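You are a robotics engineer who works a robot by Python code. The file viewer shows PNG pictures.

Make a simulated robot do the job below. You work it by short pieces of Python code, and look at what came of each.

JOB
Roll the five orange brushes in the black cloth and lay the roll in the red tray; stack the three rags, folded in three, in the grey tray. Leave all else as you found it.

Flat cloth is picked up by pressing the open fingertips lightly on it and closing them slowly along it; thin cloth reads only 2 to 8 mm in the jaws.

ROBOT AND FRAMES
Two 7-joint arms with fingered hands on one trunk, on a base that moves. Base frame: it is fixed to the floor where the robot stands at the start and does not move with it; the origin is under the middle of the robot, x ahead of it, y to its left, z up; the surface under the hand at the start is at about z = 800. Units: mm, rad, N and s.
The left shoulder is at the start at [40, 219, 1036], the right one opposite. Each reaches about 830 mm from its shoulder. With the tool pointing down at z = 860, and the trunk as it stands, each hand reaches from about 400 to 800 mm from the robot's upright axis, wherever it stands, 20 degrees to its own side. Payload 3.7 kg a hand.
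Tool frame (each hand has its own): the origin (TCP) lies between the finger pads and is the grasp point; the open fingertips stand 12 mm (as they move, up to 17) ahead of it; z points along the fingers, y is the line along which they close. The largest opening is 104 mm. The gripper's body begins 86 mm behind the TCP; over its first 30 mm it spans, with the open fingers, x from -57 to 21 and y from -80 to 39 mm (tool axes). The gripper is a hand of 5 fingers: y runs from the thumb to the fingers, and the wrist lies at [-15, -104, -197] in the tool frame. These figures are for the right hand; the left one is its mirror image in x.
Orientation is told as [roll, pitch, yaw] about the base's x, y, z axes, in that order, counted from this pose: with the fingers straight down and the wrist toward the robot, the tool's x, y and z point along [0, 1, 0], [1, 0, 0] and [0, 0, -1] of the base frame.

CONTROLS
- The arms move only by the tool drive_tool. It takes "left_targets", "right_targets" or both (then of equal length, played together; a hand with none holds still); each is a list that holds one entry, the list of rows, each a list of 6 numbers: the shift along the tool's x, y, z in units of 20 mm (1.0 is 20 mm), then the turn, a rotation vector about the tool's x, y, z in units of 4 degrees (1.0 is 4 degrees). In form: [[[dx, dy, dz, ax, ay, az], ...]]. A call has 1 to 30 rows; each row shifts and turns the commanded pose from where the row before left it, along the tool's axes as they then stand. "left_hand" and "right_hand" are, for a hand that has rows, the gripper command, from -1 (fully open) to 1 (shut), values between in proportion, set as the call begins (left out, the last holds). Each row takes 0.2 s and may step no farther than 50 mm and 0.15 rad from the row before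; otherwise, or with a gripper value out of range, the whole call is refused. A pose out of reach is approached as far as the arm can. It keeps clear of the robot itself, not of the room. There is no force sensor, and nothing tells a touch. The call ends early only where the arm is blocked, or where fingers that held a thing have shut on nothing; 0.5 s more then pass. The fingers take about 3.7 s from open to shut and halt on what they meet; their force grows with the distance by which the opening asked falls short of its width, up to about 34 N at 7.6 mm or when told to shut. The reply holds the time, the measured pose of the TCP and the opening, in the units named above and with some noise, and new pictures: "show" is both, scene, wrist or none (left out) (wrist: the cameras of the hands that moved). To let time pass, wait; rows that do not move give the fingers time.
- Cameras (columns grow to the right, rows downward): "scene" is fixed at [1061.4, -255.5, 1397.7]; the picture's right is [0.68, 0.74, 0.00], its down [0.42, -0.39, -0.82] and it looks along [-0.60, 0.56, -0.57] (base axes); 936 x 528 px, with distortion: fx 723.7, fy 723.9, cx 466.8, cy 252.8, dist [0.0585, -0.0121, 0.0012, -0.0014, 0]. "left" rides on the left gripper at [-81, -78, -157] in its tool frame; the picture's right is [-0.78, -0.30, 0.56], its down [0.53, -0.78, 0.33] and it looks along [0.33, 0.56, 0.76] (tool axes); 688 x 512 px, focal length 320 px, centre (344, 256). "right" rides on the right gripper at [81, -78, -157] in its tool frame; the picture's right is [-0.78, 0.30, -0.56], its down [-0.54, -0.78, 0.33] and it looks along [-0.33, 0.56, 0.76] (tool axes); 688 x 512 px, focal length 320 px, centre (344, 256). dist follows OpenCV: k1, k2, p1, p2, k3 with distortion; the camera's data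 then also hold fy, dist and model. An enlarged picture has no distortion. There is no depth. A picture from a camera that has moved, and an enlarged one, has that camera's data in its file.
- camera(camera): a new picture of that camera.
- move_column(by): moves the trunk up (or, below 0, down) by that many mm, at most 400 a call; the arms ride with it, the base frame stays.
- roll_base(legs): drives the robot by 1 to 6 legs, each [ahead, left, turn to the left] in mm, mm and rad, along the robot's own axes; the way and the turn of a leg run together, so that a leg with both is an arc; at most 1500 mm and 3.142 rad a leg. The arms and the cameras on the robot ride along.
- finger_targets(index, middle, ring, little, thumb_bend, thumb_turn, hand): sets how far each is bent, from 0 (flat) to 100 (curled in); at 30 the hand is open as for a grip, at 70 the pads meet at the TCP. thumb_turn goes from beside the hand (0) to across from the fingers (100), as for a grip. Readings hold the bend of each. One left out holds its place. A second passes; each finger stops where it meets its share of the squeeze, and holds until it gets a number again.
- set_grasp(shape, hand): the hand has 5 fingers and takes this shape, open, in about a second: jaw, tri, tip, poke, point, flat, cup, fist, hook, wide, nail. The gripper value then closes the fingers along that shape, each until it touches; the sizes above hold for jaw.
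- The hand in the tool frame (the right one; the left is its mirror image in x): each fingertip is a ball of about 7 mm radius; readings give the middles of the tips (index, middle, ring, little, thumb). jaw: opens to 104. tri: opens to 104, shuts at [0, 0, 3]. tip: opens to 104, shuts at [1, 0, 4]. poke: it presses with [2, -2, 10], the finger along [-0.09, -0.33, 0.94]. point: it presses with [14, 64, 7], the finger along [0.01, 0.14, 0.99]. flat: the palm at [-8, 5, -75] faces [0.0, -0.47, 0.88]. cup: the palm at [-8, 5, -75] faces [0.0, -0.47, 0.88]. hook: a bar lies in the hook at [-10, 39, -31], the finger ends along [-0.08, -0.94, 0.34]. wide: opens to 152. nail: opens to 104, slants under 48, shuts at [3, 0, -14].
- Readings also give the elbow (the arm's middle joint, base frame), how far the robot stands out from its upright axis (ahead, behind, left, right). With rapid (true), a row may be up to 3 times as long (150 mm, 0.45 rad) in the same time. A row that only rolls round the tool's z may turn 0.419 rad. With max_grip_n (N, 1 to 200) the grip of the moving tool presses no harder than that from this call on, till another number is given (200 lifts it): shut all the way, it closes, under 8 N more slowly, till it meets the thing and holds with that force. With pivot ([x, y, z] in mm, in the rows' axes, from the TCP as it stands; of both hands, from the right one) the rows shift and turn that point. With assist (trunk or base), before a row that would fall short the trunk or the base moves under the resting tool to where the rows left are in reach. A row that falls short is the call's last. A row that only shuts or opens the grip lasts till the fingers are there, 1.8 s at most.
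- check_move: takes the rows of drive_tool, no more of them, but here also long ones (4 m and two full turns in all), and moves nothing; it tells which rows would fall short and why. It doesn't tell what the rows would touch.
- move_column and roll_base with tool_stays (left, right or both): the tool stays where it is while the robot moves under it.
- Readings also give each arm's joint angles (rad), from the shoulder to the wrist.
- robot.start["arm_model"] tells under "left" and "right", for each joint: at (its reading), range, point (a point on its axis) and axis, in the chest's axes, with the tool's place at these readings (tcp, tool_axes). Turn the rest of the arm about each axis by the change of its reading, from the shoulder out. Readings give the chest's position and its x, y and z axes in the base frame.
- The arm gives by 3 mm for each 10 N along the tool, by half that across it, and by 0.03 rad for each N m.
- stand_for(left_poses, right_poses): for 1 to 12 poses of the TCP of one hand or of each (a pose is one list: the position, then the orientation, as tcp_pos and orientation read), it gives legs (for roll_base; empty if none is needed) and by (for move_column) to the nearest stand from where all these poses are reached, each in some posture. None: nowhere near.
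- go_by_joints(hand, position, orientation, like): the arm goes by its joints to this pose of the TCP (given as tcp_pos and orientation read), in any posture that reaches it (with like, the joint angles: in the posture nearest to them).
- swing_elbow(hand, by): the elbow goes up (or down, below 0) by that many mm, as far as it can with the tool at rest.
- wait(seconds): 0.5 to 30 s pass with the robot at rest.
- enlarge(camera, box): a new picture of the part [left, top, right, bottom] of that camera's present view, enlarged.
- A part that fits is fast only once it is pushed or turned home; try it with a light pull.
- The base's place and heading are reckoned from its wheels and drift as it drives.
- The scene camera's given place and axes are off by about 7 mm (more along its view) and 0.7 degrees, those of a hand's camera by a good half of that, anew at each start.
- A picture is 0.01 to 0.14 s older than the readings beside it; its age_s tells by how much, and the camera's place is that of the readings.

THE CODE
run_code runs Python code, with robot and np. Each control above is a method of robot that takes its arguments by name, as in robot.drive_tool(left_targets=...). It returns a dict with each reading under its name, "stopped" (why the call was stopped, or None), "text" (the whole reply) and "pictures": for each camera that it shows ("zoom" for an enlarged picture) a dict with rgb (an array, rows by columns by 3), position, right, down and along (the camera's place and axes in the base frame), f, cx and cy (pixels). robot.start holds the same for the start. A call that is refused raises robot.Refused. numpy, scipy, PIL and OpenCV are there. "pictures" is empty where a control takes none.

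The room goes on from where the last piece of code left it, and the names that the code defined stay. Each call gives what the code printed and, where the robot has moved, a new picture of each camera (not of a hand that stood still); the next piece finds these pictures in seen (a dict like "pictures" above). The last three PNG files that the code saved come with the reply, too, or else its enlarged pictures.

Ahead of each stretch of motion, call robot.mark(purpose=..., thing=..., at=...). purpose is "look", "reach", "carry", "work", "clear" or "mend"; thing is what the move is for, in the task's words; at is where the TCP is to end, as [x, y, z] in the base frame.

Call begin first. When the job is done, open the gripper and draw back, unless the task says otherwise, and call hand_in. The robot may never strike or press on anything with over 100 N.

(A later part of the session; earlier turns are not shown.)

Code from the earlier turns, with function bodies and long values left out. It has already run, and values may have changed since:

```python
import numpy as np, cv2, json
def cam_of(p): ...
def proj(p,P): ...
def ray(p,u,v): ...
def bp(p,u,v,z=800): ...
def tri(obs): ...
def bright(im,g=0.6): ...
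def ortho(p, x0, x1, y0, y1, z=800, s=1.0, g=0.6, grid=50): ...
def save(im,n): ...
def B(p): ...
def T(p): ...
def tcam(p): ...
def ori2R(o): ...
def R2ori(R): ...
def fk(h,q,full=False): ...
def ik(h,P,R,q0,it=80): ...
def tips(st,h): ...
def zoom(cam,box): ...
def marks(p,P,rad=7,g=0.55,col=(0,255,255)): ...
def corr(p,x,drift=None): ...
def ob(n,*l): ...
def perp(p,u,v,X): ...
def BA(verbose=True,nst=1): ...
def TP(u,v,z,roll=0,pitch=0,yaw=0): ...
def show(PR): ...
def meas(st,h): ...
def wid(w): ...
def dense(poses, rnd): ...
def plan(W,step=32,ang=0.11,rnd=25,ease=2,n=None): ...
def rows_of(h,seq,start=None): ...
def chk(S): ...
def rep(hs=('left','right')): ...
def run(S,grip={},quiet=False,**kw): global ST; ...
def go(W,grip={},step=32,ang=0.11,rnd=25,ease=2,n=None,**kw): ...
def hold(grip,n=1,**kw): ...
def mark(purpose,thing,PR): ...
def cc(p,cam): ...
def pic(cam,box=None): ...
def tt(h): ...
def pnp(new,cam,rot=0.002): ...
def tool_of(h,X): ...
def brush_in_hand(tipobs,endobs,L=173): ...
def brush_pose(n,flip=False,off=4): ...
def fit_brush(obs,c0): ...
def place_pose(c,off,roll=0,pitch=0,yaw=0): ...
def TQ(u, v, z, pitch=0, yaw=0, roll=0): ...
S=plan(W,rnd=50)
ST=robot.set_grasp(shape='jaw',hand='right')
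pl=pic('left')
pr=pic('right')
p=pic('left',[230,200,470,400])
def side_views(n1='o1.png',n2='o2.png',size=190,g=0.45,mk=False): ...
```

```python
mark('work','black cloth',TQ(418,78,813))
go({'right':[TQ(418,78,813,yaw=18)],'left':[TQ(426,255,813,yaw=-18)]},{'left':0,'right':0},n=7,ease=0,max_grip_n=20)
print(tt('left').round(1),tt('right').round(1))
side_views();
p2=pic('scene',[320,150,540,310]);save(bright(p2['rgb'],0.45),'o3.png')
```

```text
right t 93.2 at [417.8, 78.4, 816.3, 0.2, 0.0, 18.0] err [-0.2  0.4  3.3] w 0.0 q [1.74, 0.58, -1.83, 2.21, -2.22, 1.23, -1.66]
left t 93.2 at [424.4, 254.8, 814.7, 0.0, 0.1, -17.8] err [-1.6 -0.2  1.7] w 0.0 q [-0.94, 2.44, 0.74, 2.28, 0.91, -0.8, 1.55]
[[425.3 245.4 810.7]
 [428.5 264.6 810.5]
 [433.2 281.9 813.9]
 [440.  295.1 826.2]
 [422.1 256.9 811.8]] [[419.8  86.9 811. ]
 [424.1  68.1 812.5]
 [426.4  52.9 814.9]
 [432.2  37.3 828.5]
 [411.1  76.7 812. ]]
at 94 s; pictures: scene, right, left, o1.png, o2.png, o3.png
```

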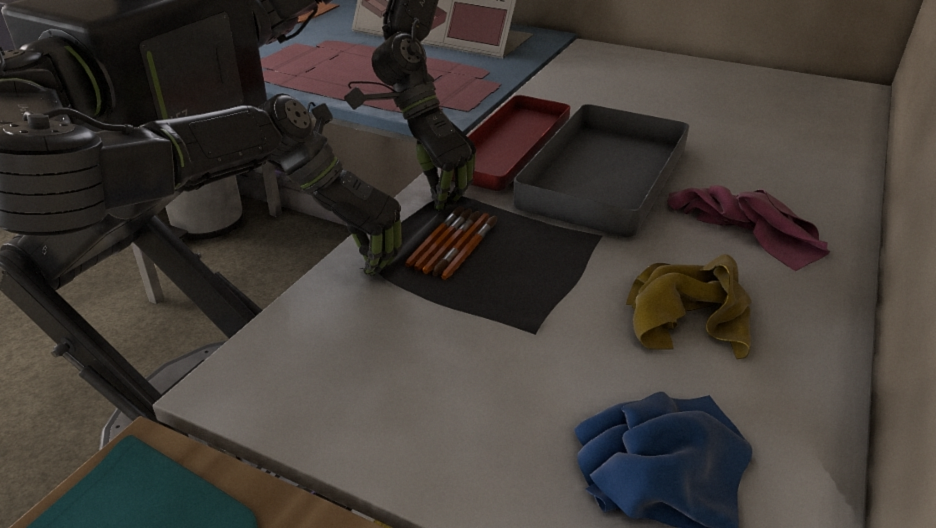

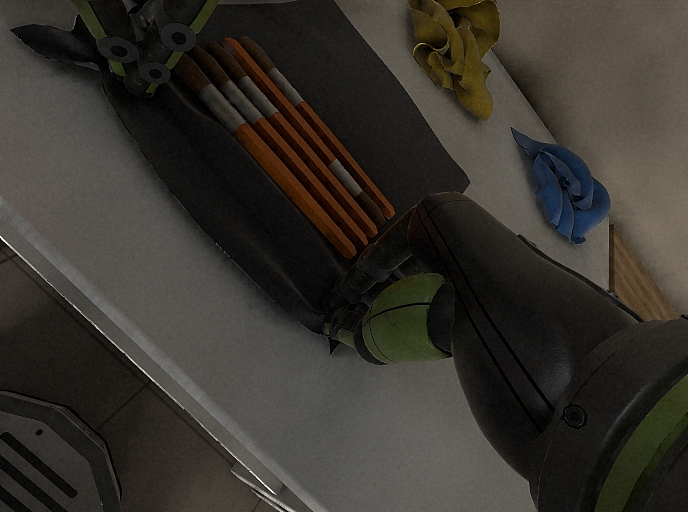

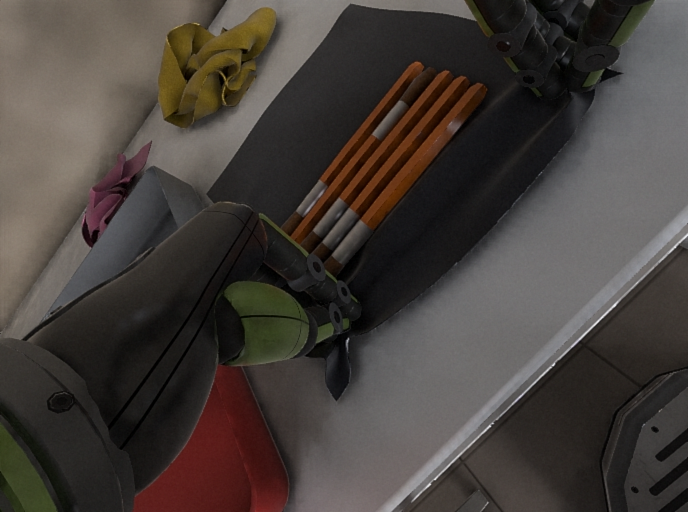

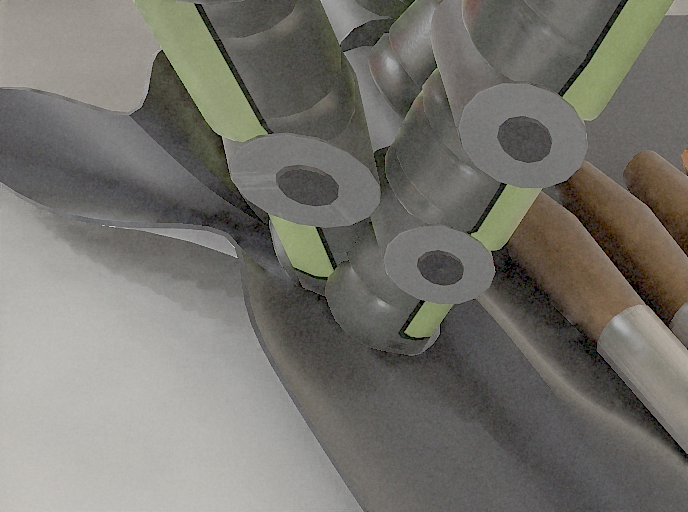

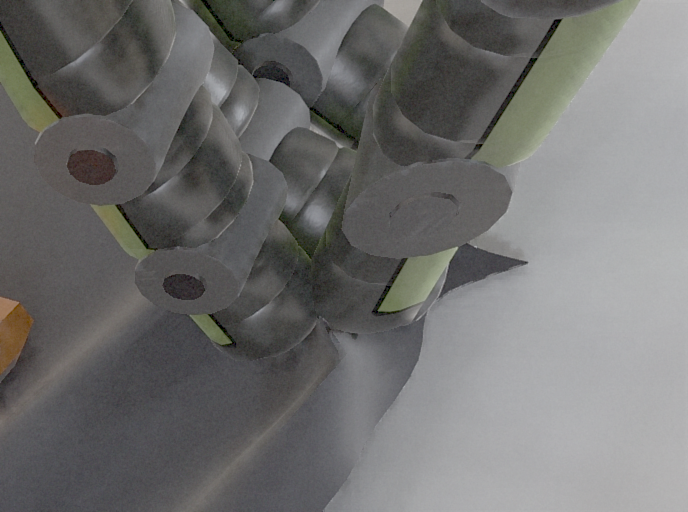

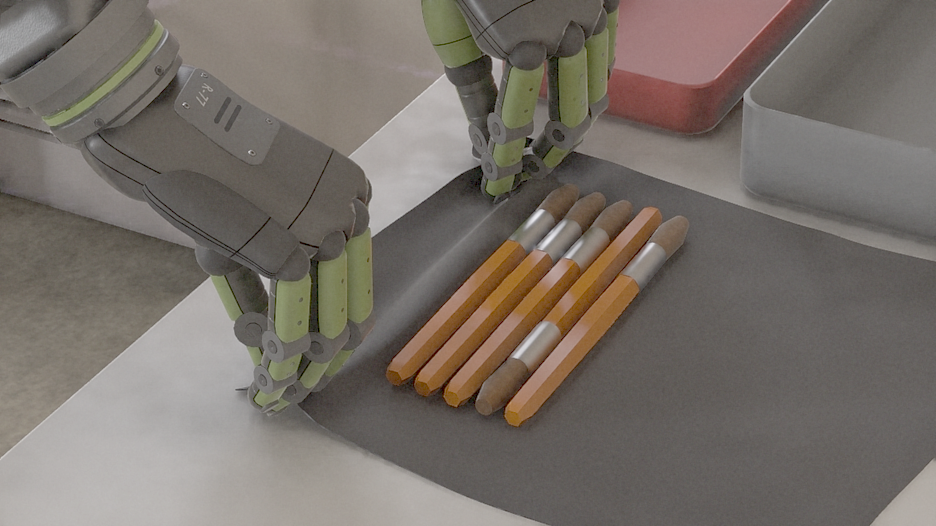

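```python
mark('work','black cloth',TQ(500,78,838))
go({'right':[TQ(421,78,828,3,18),TQ(436,78,846,10,18)],'left':[TQ(428,255,828,3,-18),TQ(441,255,846,10,-18)]},step=10,ease=1)
print(tt('left').round(1),tt('right').round(1))
side_views(size=260);
p2=pic('scene',[320,150,540,310]);save(bright(p2['rgb'],0.45),'o3.png')
```

```text
right t 95.0 at [436.1, 78.7, 847.4, 3.3, 9.4, 18.2] err [0.1 0.7 1.4] w 0.0 q [1.8, 0.57, -1.76, 2.02, -1.86, 1.19, -1.9]
left t 95.0 at [440.8, 254.4, 846.9, -2.9, 9.7, -18.0] err [-0.2 -0.6  0.9] w 0.0 q [-0.87, 2.47, 0.79, 2.09, 1.47, -0.76, 1.11]
[[443.  246.6 841.6]
 [444.8 265.  843.5]
 [453.3 279.7 844.8]
 [461.  293.5 855.2]
 [438.6 254.5 845.6]] [[440.2  84.6 842. ]
 [441.7  68.3 842.5]
 [444.3  53.2 844.5]
 [452.4  37.6 857. ]
 [432.9  74.1 845.2]]
at 95 s; pictures: scene, right, left, o1.png, o2.png, o3.png
```

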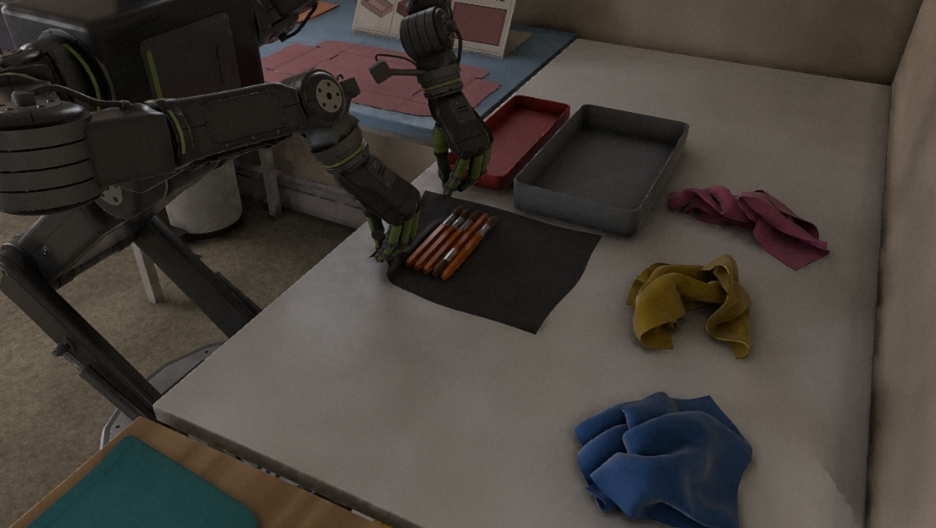

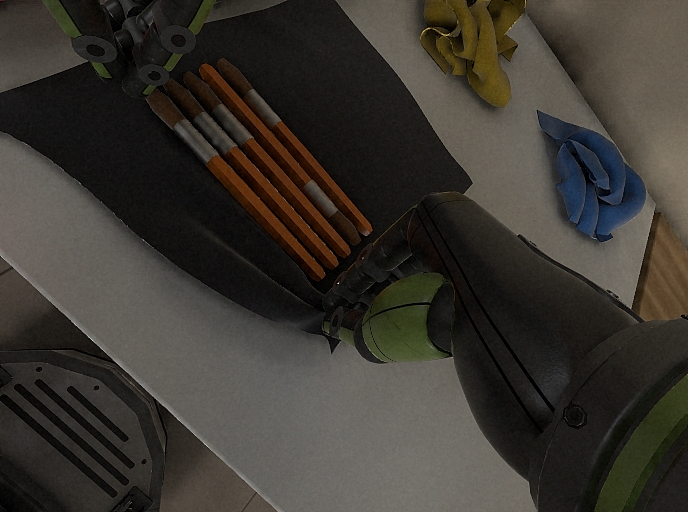

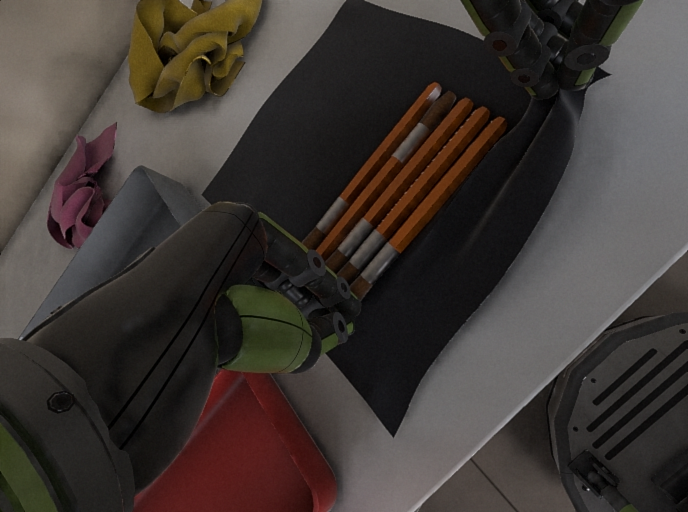

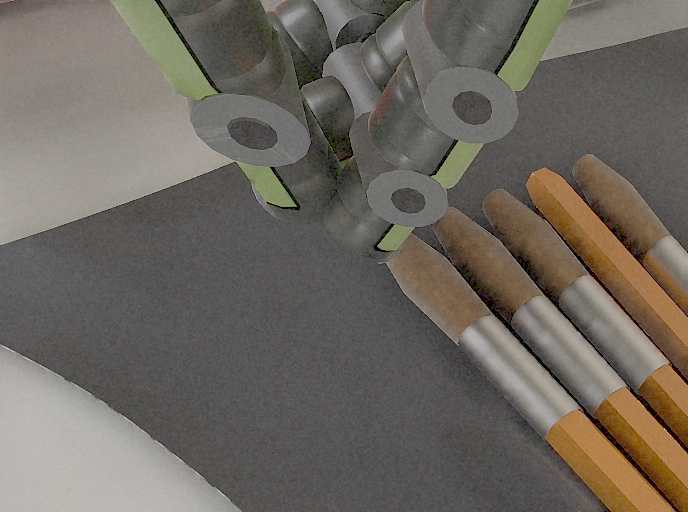

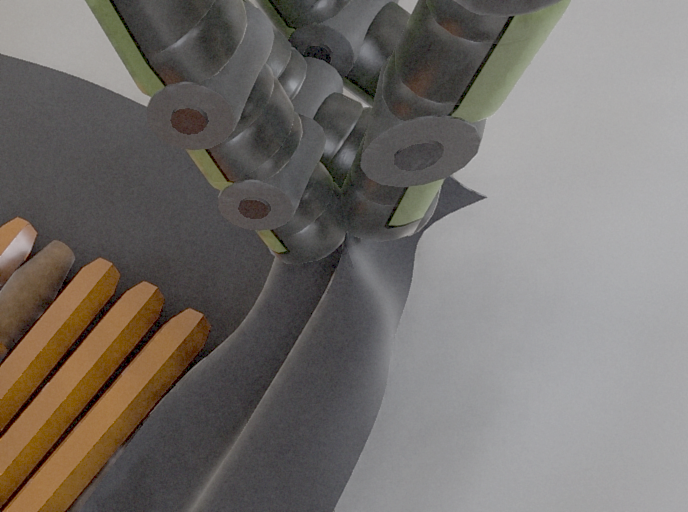

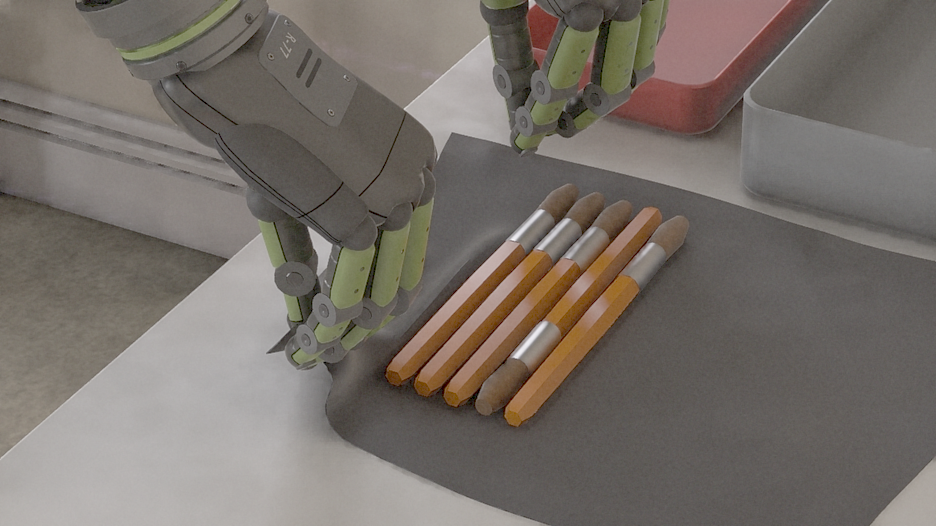

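```python
pl=pic('left');pr=pic('right');p2=pic('scene',[320,150,540,310])
save(np.hstack([ortho(q,340,540,150,340,z=802,s=2.4,g=0.45,grid=20) for q in(pl,pr,p2)]),'o1.png')
print(ST['left_fingertips'],ST['right_fingertips'],ST['left_bend'],ST['right_bend'])
```

```text
[[-6.5, 5.3, 4.8], [11.5, 1.1, 2.7], [28.0, 4.4, 0.0], [42.9, 5.6, -11.6], [-0.5, -1.9, 1.7]] [[4.1, 6.5, 4.6], [-11.8, 2.8, 3.8], [-26.9, 0.3, 1.3], [-43.5, 1.0, -12.4], [-3.5, -4.1, 2.7]] [68.0, 72.0, 71.0, 71.0, 70.0, 100.0] [68.0, 71.0, 72.0, 72.0, 70.0, 100.0]
at 95 s; pictures: o1.png
```

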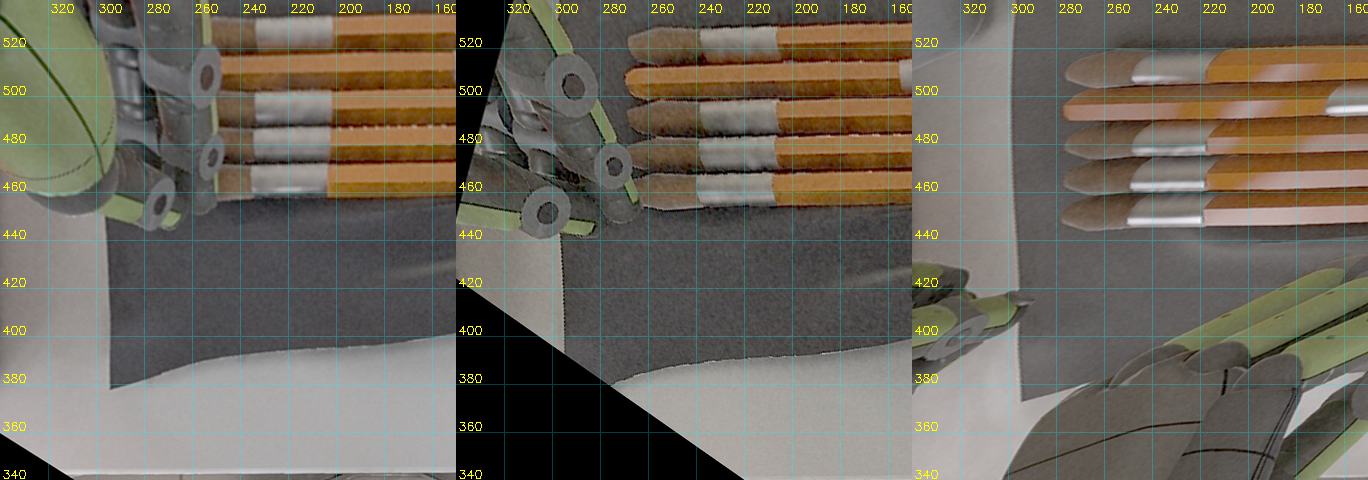

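```python
mark('mend','black cloth',TQ(417,265,812))
go({'left':[TQ(417,265,835,0,-18),TQ(417,265,812,0,-18)]},{'left':31},step=8,ease=1,rnd=10)
print(tt('left').round(1))
go({'left':[TQ(423,265,812,0,-18)]},{'left':15},n=5,ease=0)
print(tt('left').round(1))
uv=proj(pic('right'),T(meas(ST,'left')[0]))[0];print(uv)
p=pic('right',[max(0,uv[0]-90),0,max(0,uv[0]-90)+190,141]);save(bright(p['rgb'],0.45),'o1.png')
p=pic('left',[250,230,450,430]);save(bright(p['rgb'],0.45),'o2.png')
```

```text
left t 97.1 at [417.3, 264.1, 815.7, 0.2, -0.6, -18.1] err [ 0.3 -0.9  3.7] w 32.5 q [-0.95, 2.37, 0.75, 2.32, 0.88, -0.83, 1.52]
[[435.7 251.8 812. ]
 [442.1 268.2 811.2]
 [447.7 282.9 815.9]
 [453.8 295.9 828.6]
 [394.5 271.8 811.7]]
left t 98.7 at [424.0, 264.0, 815.4, 0.2, -0.6, -18.1] err [ 1.  -1.   3.4] w 13.3 q [-0.96, 2.38, 0.75, 2.3, 0.89, -0.81, 1.51]
[[432.1 255.  813.5]
 [436.3 271.5 814.5]
 [445.  286.1 814.2]
 [450.9 300.2 827.6]
 [418.3 264.5 815.5]]
[ 93.51929726 100.43726646]
at 100 s; pictures: scene, left, o1.png, o2.png
```

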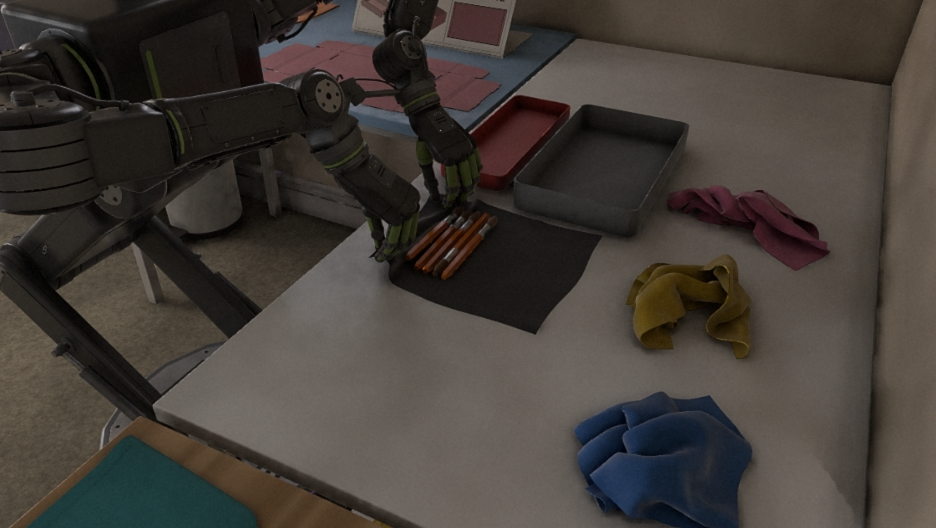

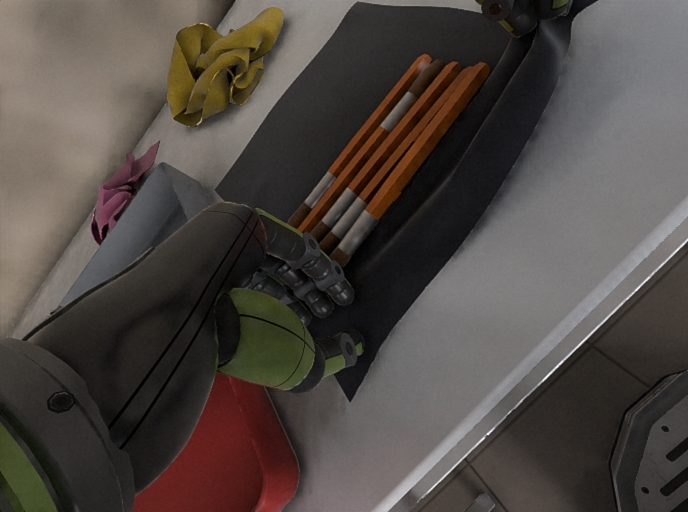

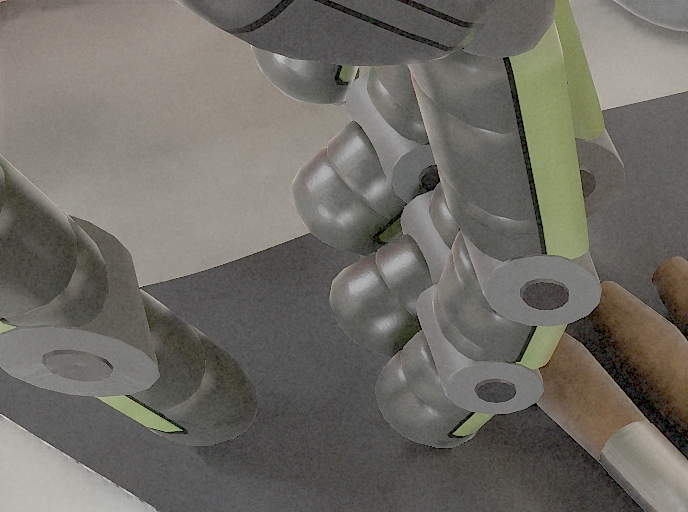

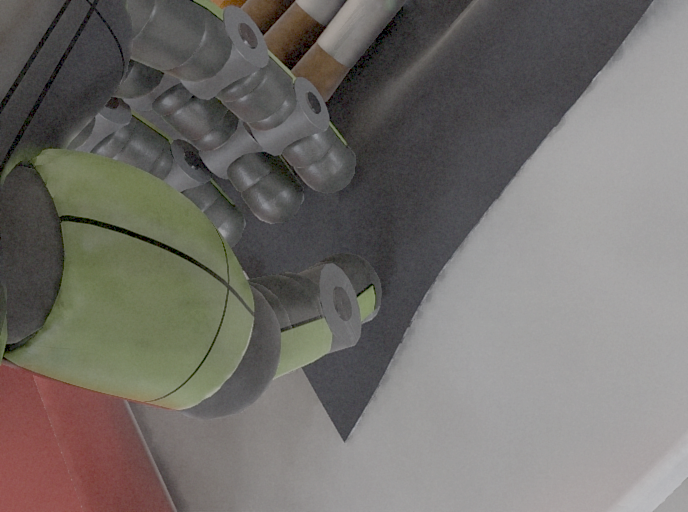

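```python
print(ST['left_fingertips'],ST['left_bend'])
p=pic('right',[3,0,193,141]);save(marks(p,tt('left'),g=0.45),'o1.png')
p=pic('left',[250,230,450,430]);save(marks(p,tt('left'),g=0.45),'o2.png')
p2=pic('scene',[370,170,520,290]);save(marks(p2,tt('left'),g=0.45),'o3.png')
```

```text
[[-6.1, 10.5, 2.0], [11.0, 9.4, 1.0], [27.5, 13.1, 1.4], [42.8, 14.5, -11.9], [-1.3, -5.5, -0.2]] [69.0, 70.0, 66.0, 66.0, 66.0, 100.0]
at 100 s; pictures: o1.png, o2.png, o3.png
```

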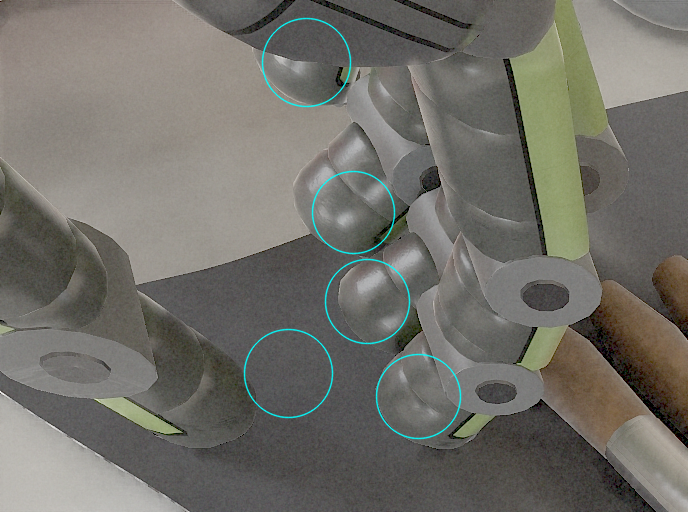

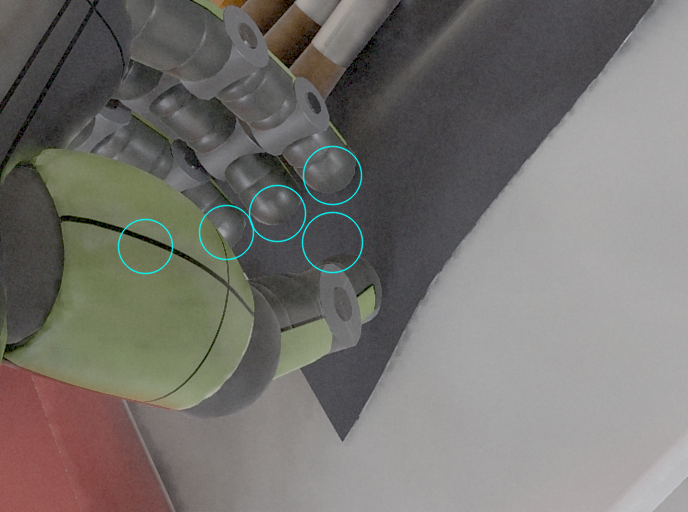

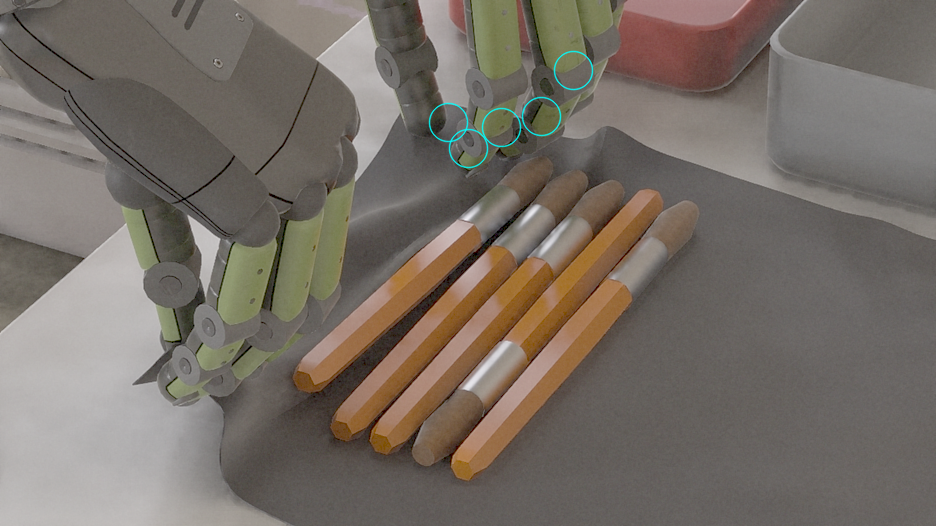

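```python
go({'left':[TQ(422,265,813,0,-18)]},{'left':0},n=4,ease=0)
print(ST['left_fingertips'])
p=pic('right',[3,0,193,141]);save(marks(p,tt('left'),g=0.45),'o1.png')
mark('work','black cloth',TQ(440,263,842))
go({'left':[TQ(426,265,828,3,-18),TQ(438,263,842,10,-18)]},step=8,ease=1)
print(ST['left_fingertips'])
p=pic('right',[3,0,253,186]);save(bright(p['rgb'],0.45),'o2.png')
p2=pic('scene',[350,160,540,300]);save(bright(p2['rgb'],0.45),'o3.png')
```

```text
left t 102.1 at [422.8, 264.8, 814.6, 0.1, -0.3, -18.0] err [ 0.8 -0.2  1.6] w 0.0 q [-0.95, 2.38, 0.75, 2.3, 0.9, -0.81, 1.51]
[[-6.8, 4.3, 4.6], [11.3, -1.6, 2.7], [28.2, -0.3, 1.4], [42.0, 2.5, -12.6], [0.9, 0.4, 3.1]]
left t 103.8 at [437.8, 262.5, 842.3, -3.1, 9.6, -18.3] err [-0.2 -0.5  0.3] w 0.0 q [-0.88, 2.44, 0.79, 2.1, 1.45, -0.76, 1.09]
[[-7.1, 5.3, 4.7], [11.5, 1.0, 3.1], [27.3, 3.9, 2.1], [41.9, 6.6, -12.4], [0.1, -4.2, 1.9]]
at 104 s; pictures: scene, left, o1.png, o2.png, o3.png
```

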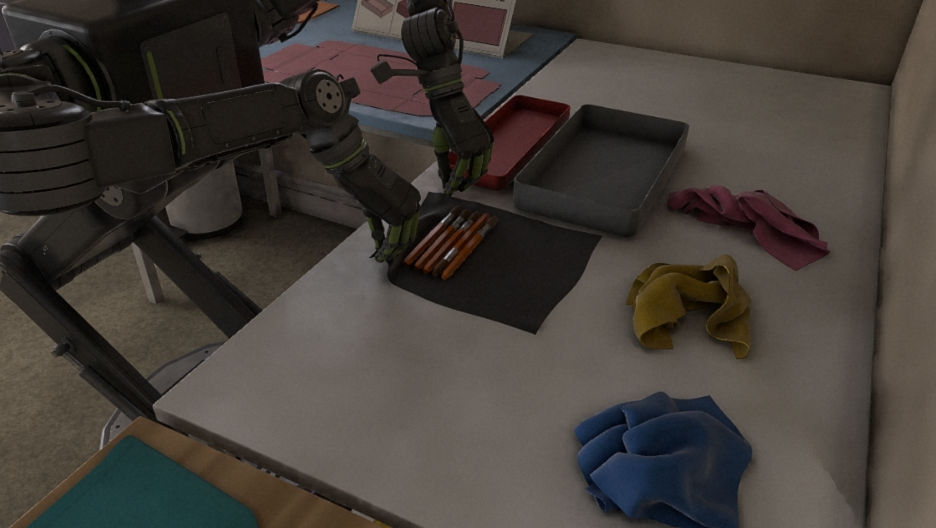

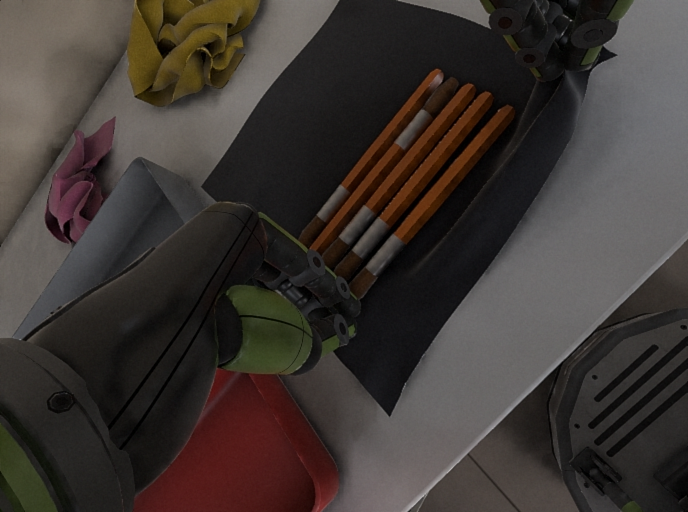

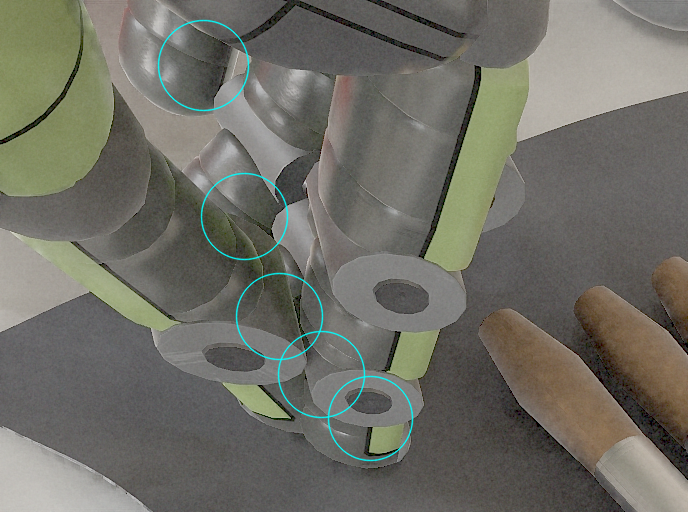

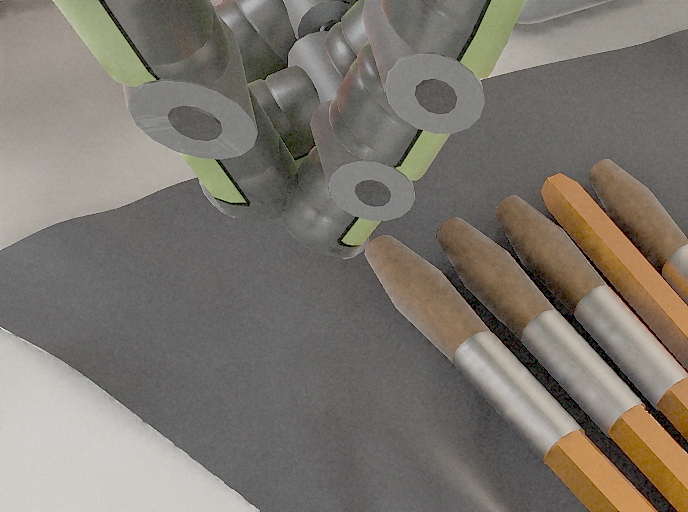

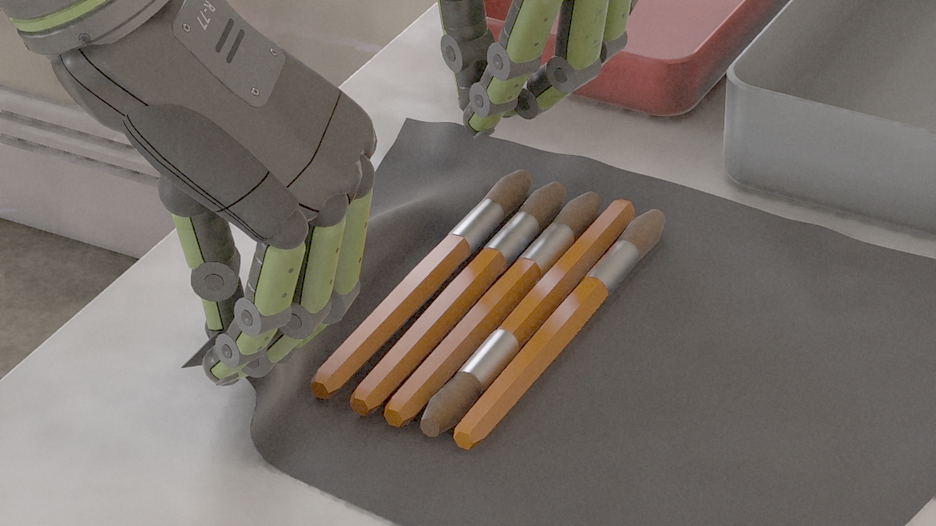

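```python
p=pic('left',[500,10,630,107]);save(bright(p['rgb'],0.45),'o1.png')
p=pic('right',[280,260,400,370]);save(bright(p['rgb'],0.4),'o2.png')
p2=pic('scene',[340,225,450,300]);save(bright(p2['rgb'],0.45),'o3.png')
```

```text
at 104 s; pictures: o1.png, o2.png, o3.png
```

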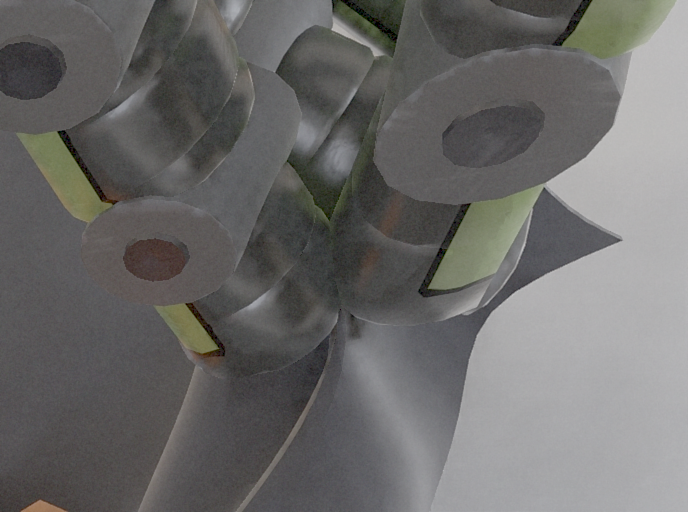

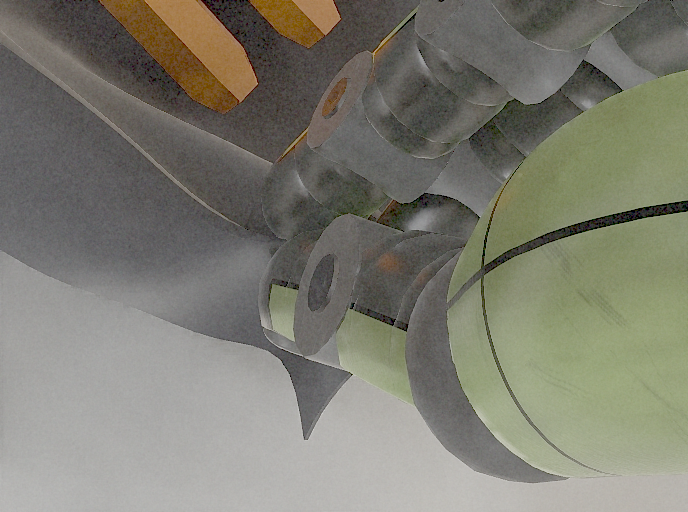

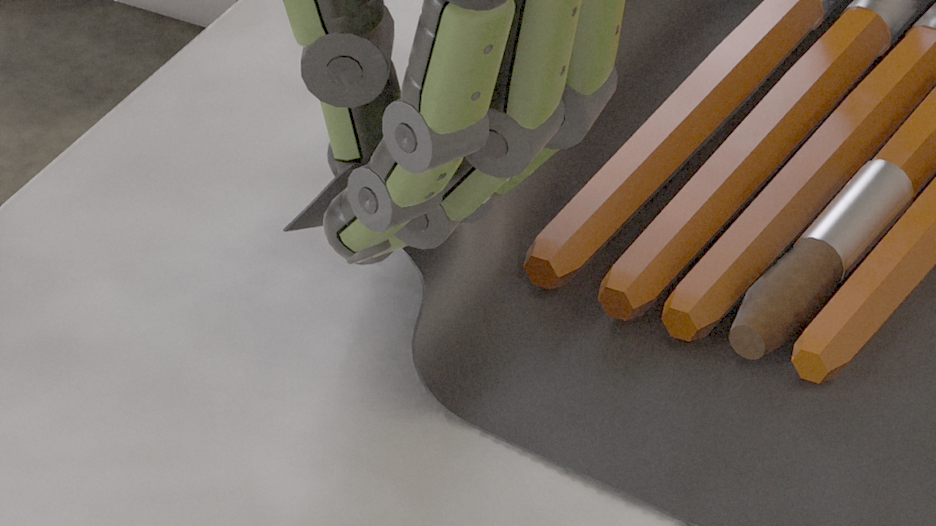

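```python
mark('mend','black cloth',TQ(407,271,813))
go({'left':[TQ(410,271,836,0,-18),TQ(406,271,822,0,-18)],'right':[TQ(424,80,833,3,18),TQ(414,81,821,0,18)]},{'left':31},step=6,ease=1,rnd=10)
pl=pic('left');pr=pic('right');p2=pic('scene',[320,150,540,310])
save(np.hstack([ortho(q,340,540,150,340,z=802,s=2.4,g=0.45,grid=20) for q in(pl,pr,p2)]),'o1.png')
print(tt('left').round(1))
save(bright(p2['rgb'],0.45),'o2.png')
```

```text
left t 106.1 at [405.8, 270.6, 822.5, 0.1, 0.1, -18.0] err [-0.2 -0.4  0.5] w 29.4 q [-0.92, 2.33, 0.75, 2.36, 0.92, -0.84, 1.48]
right t 106.1 at [414.5, 81.6, 821.4, -0.1, 0.1, 18.0] err [0.5 0.6 0.4] w 0.0 q [1.77, 0.56, -1.84, 2.22, -2.2, 1.23, -1.64]
[[425.  258.9 819. ]
 [429.8 274.1 818.4]
 [435.5 289.6 822.2]
 [442.4 303.1 834.3]
 [383.2 277.3 819.6]]
at 106 s; pictures: scene, right, left, o1.png, o2.png
```

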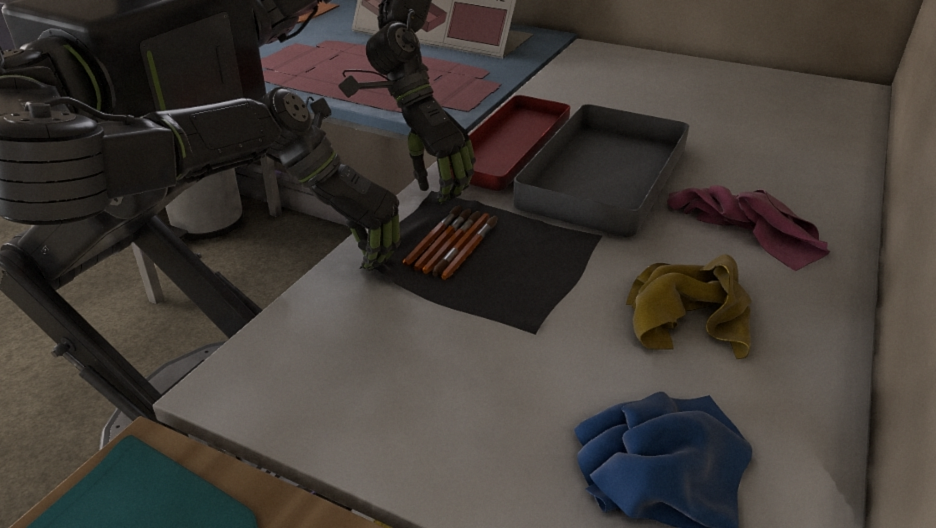

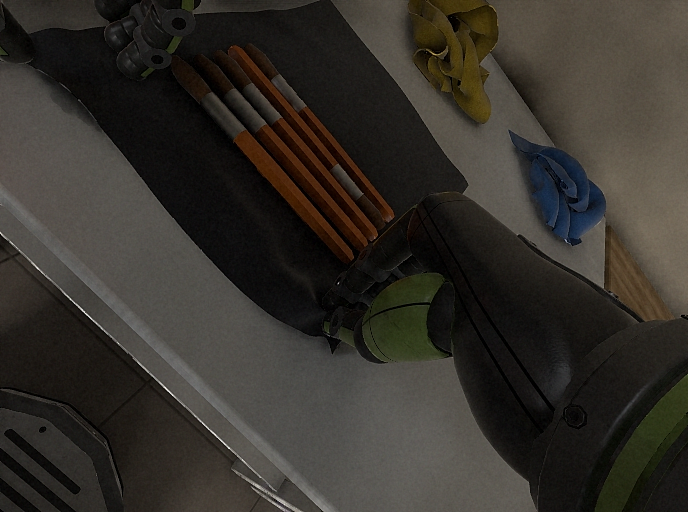

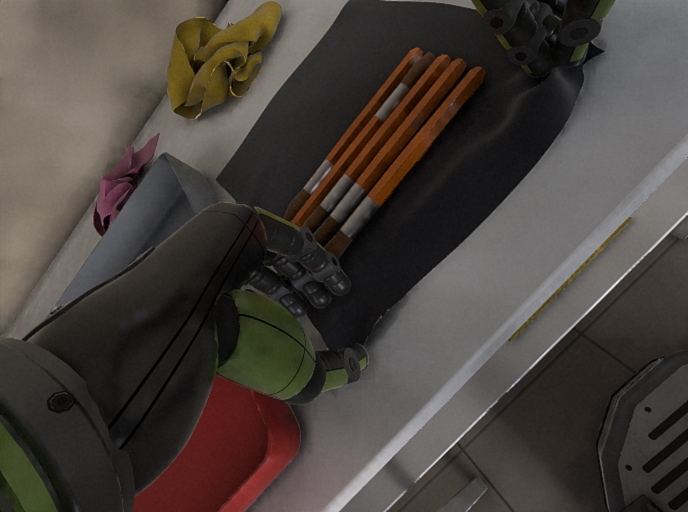

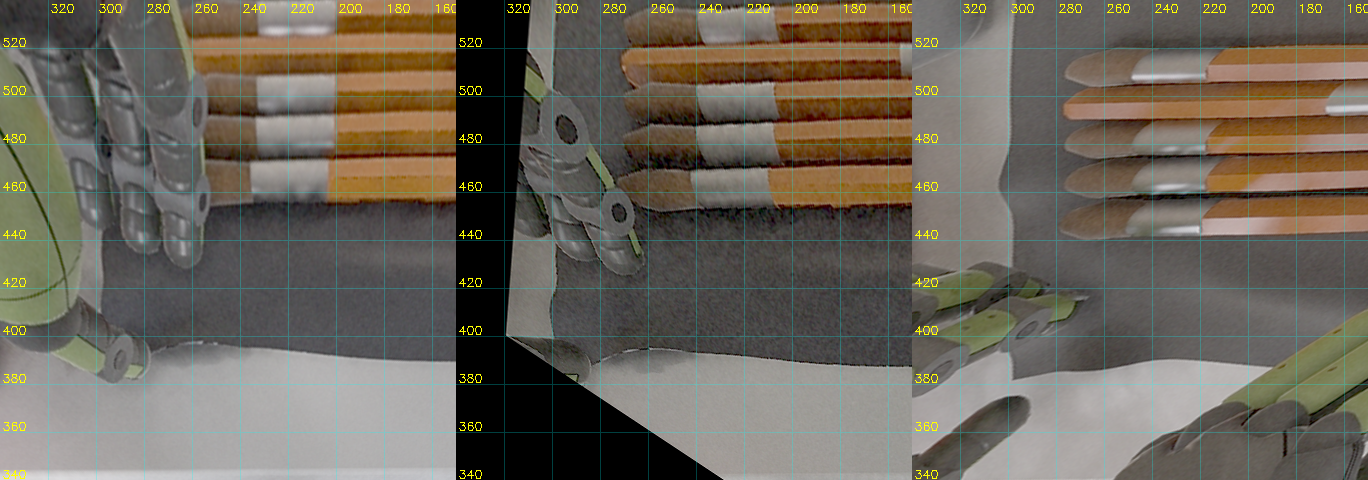

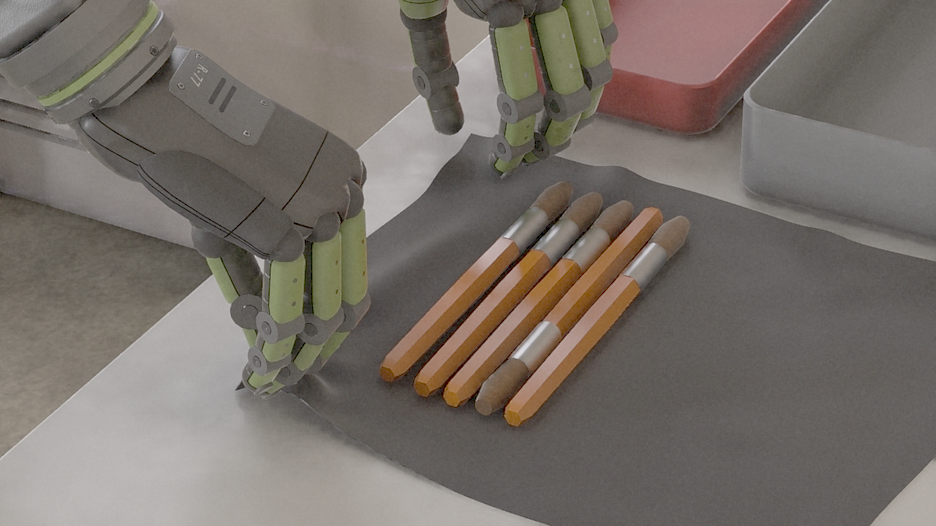

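```python
go({'left':[TQ(417,276,812.5,0,-18)]},step=8,ease=1)
go({'left':[TQ(425,276,812.5,0,-18)]},{'left':0},n=7,ease=0)
print(ST['left_fingertips'])
p=pic('right',[0,0,200,149]);save(bright(p['rgb'],0.45),'o1.png')
p=pic('left',[270,250,430,410]);save(bright(p['rgb'],0.45),'o2.png')
p2=pic('scene',[400,165,510,240]);save(bright(p2['rgb'],0.45),'o3.png')
```

```text
left t 107.2 at [416.9, 275.2, 814.9, 0.1, 0.1, -18.1] err [-0.1 -0.8  2.4] w 29.8 q [-0.94, 2.33, 0.74, 2.32, 0.9, -0.82, 1.46]
left t 109.1 at [424.7, 275.2, 815.3, 0.1, 0.1, -18.1] err [-0.3 -0.8  2.8] w 0.0 q [-0.94, 2.34, 0.74, 2.29, 0.92, -0.79, 1.44]
[[-6.7, 4.0, 4.8], [11.8, 2.0, 4.2], [28.3, -0.7, 2.4], [43.1, 0.8, -11.9], [0.5, -6.6, 4.6]]
at 110 s; pictures: scene, left, o1.png, o2.png, o3.png
```

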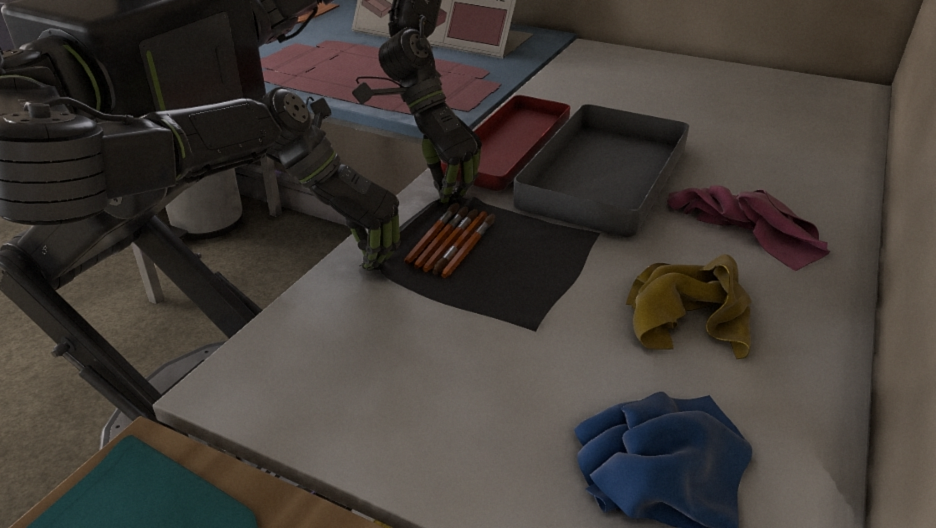

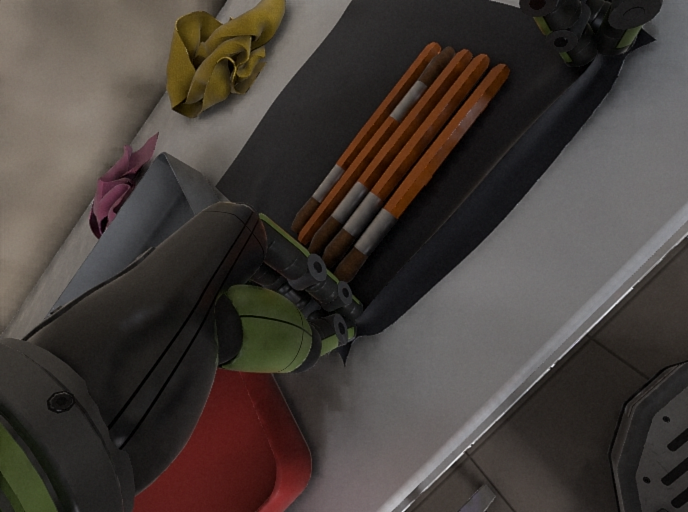

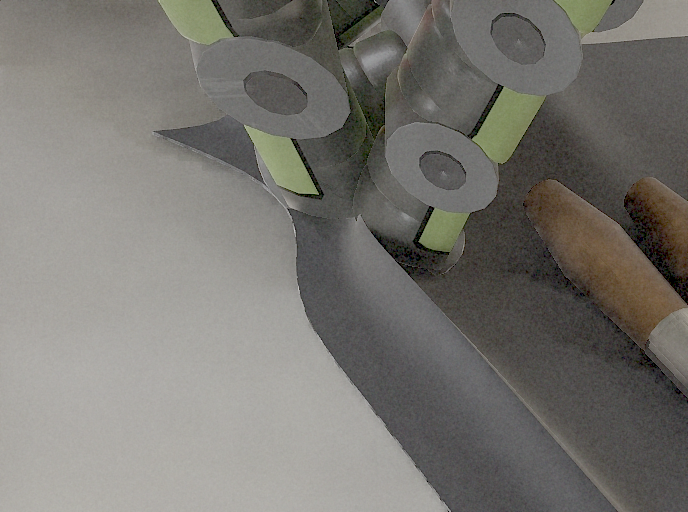

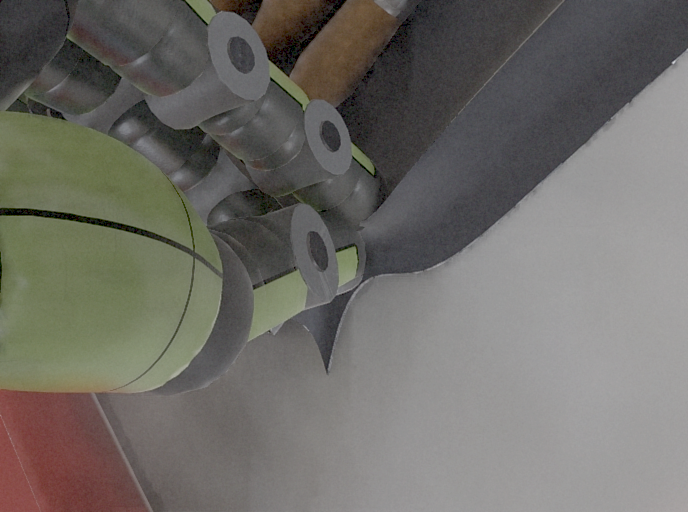

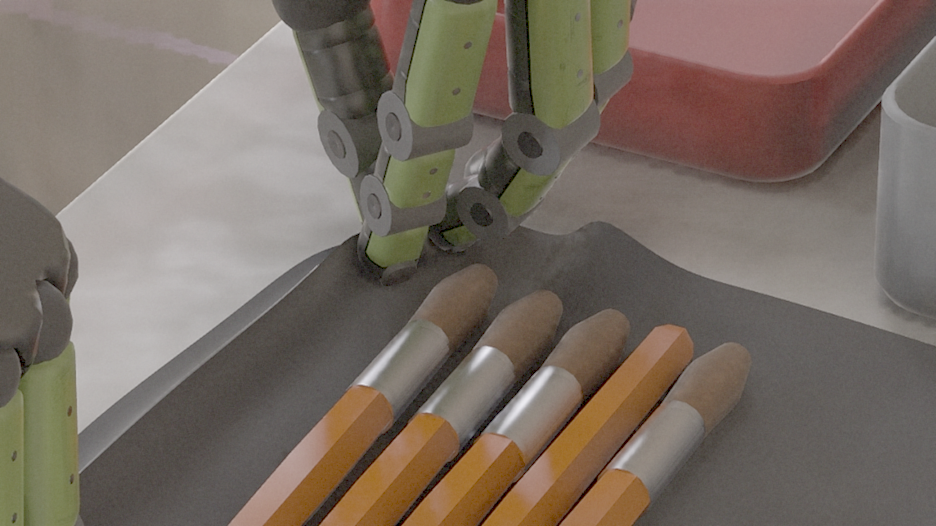

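```python
mark('work','black cloth',TQ(490,80,838))
go({'right':[TQ(420,81,832,3,18),TQ(440,80,850,10,18),TQ(462,79,850,20,18)],'left':[TQ(427,275,830,3,-18),TQ(443,274,850,10,-18),TQ(464,272,850,20,-18)]},step=10,ease=1)
def views(box=[350,160,560,310],g=0.45):
    pl=pic('left');pr=pic('right');save(np.hstack([bright(pl['rgb'],g),bright(pr['rgb'],g)]),'o1.png')
    p2=pic('scene',box);save(bright(p2['rgb'],g),'o2.png');return pl,pr,p2
pl,pr,p2=views()
```

```text
right t 111.7 at [462.0, 79.4, 851.2, 6.4, 19.0, 19.1] err [0.  0.4 1.2] w 0.0 q [1.78, 0.51, -1.74, 1.76, -1.6, 1.21, -2.15]
left t 111.7 at [463.4, 271.4, 850.8, -6.4, 19.4, -19.2] err [-0.6 -0.6  0.8] w 0.0 q [-0.94, 2.49, 0.82, 1.84, 1.87, -0.85, 0.7]
at 112 s; pictures: scene, right, left, o1.png, o2.png
```

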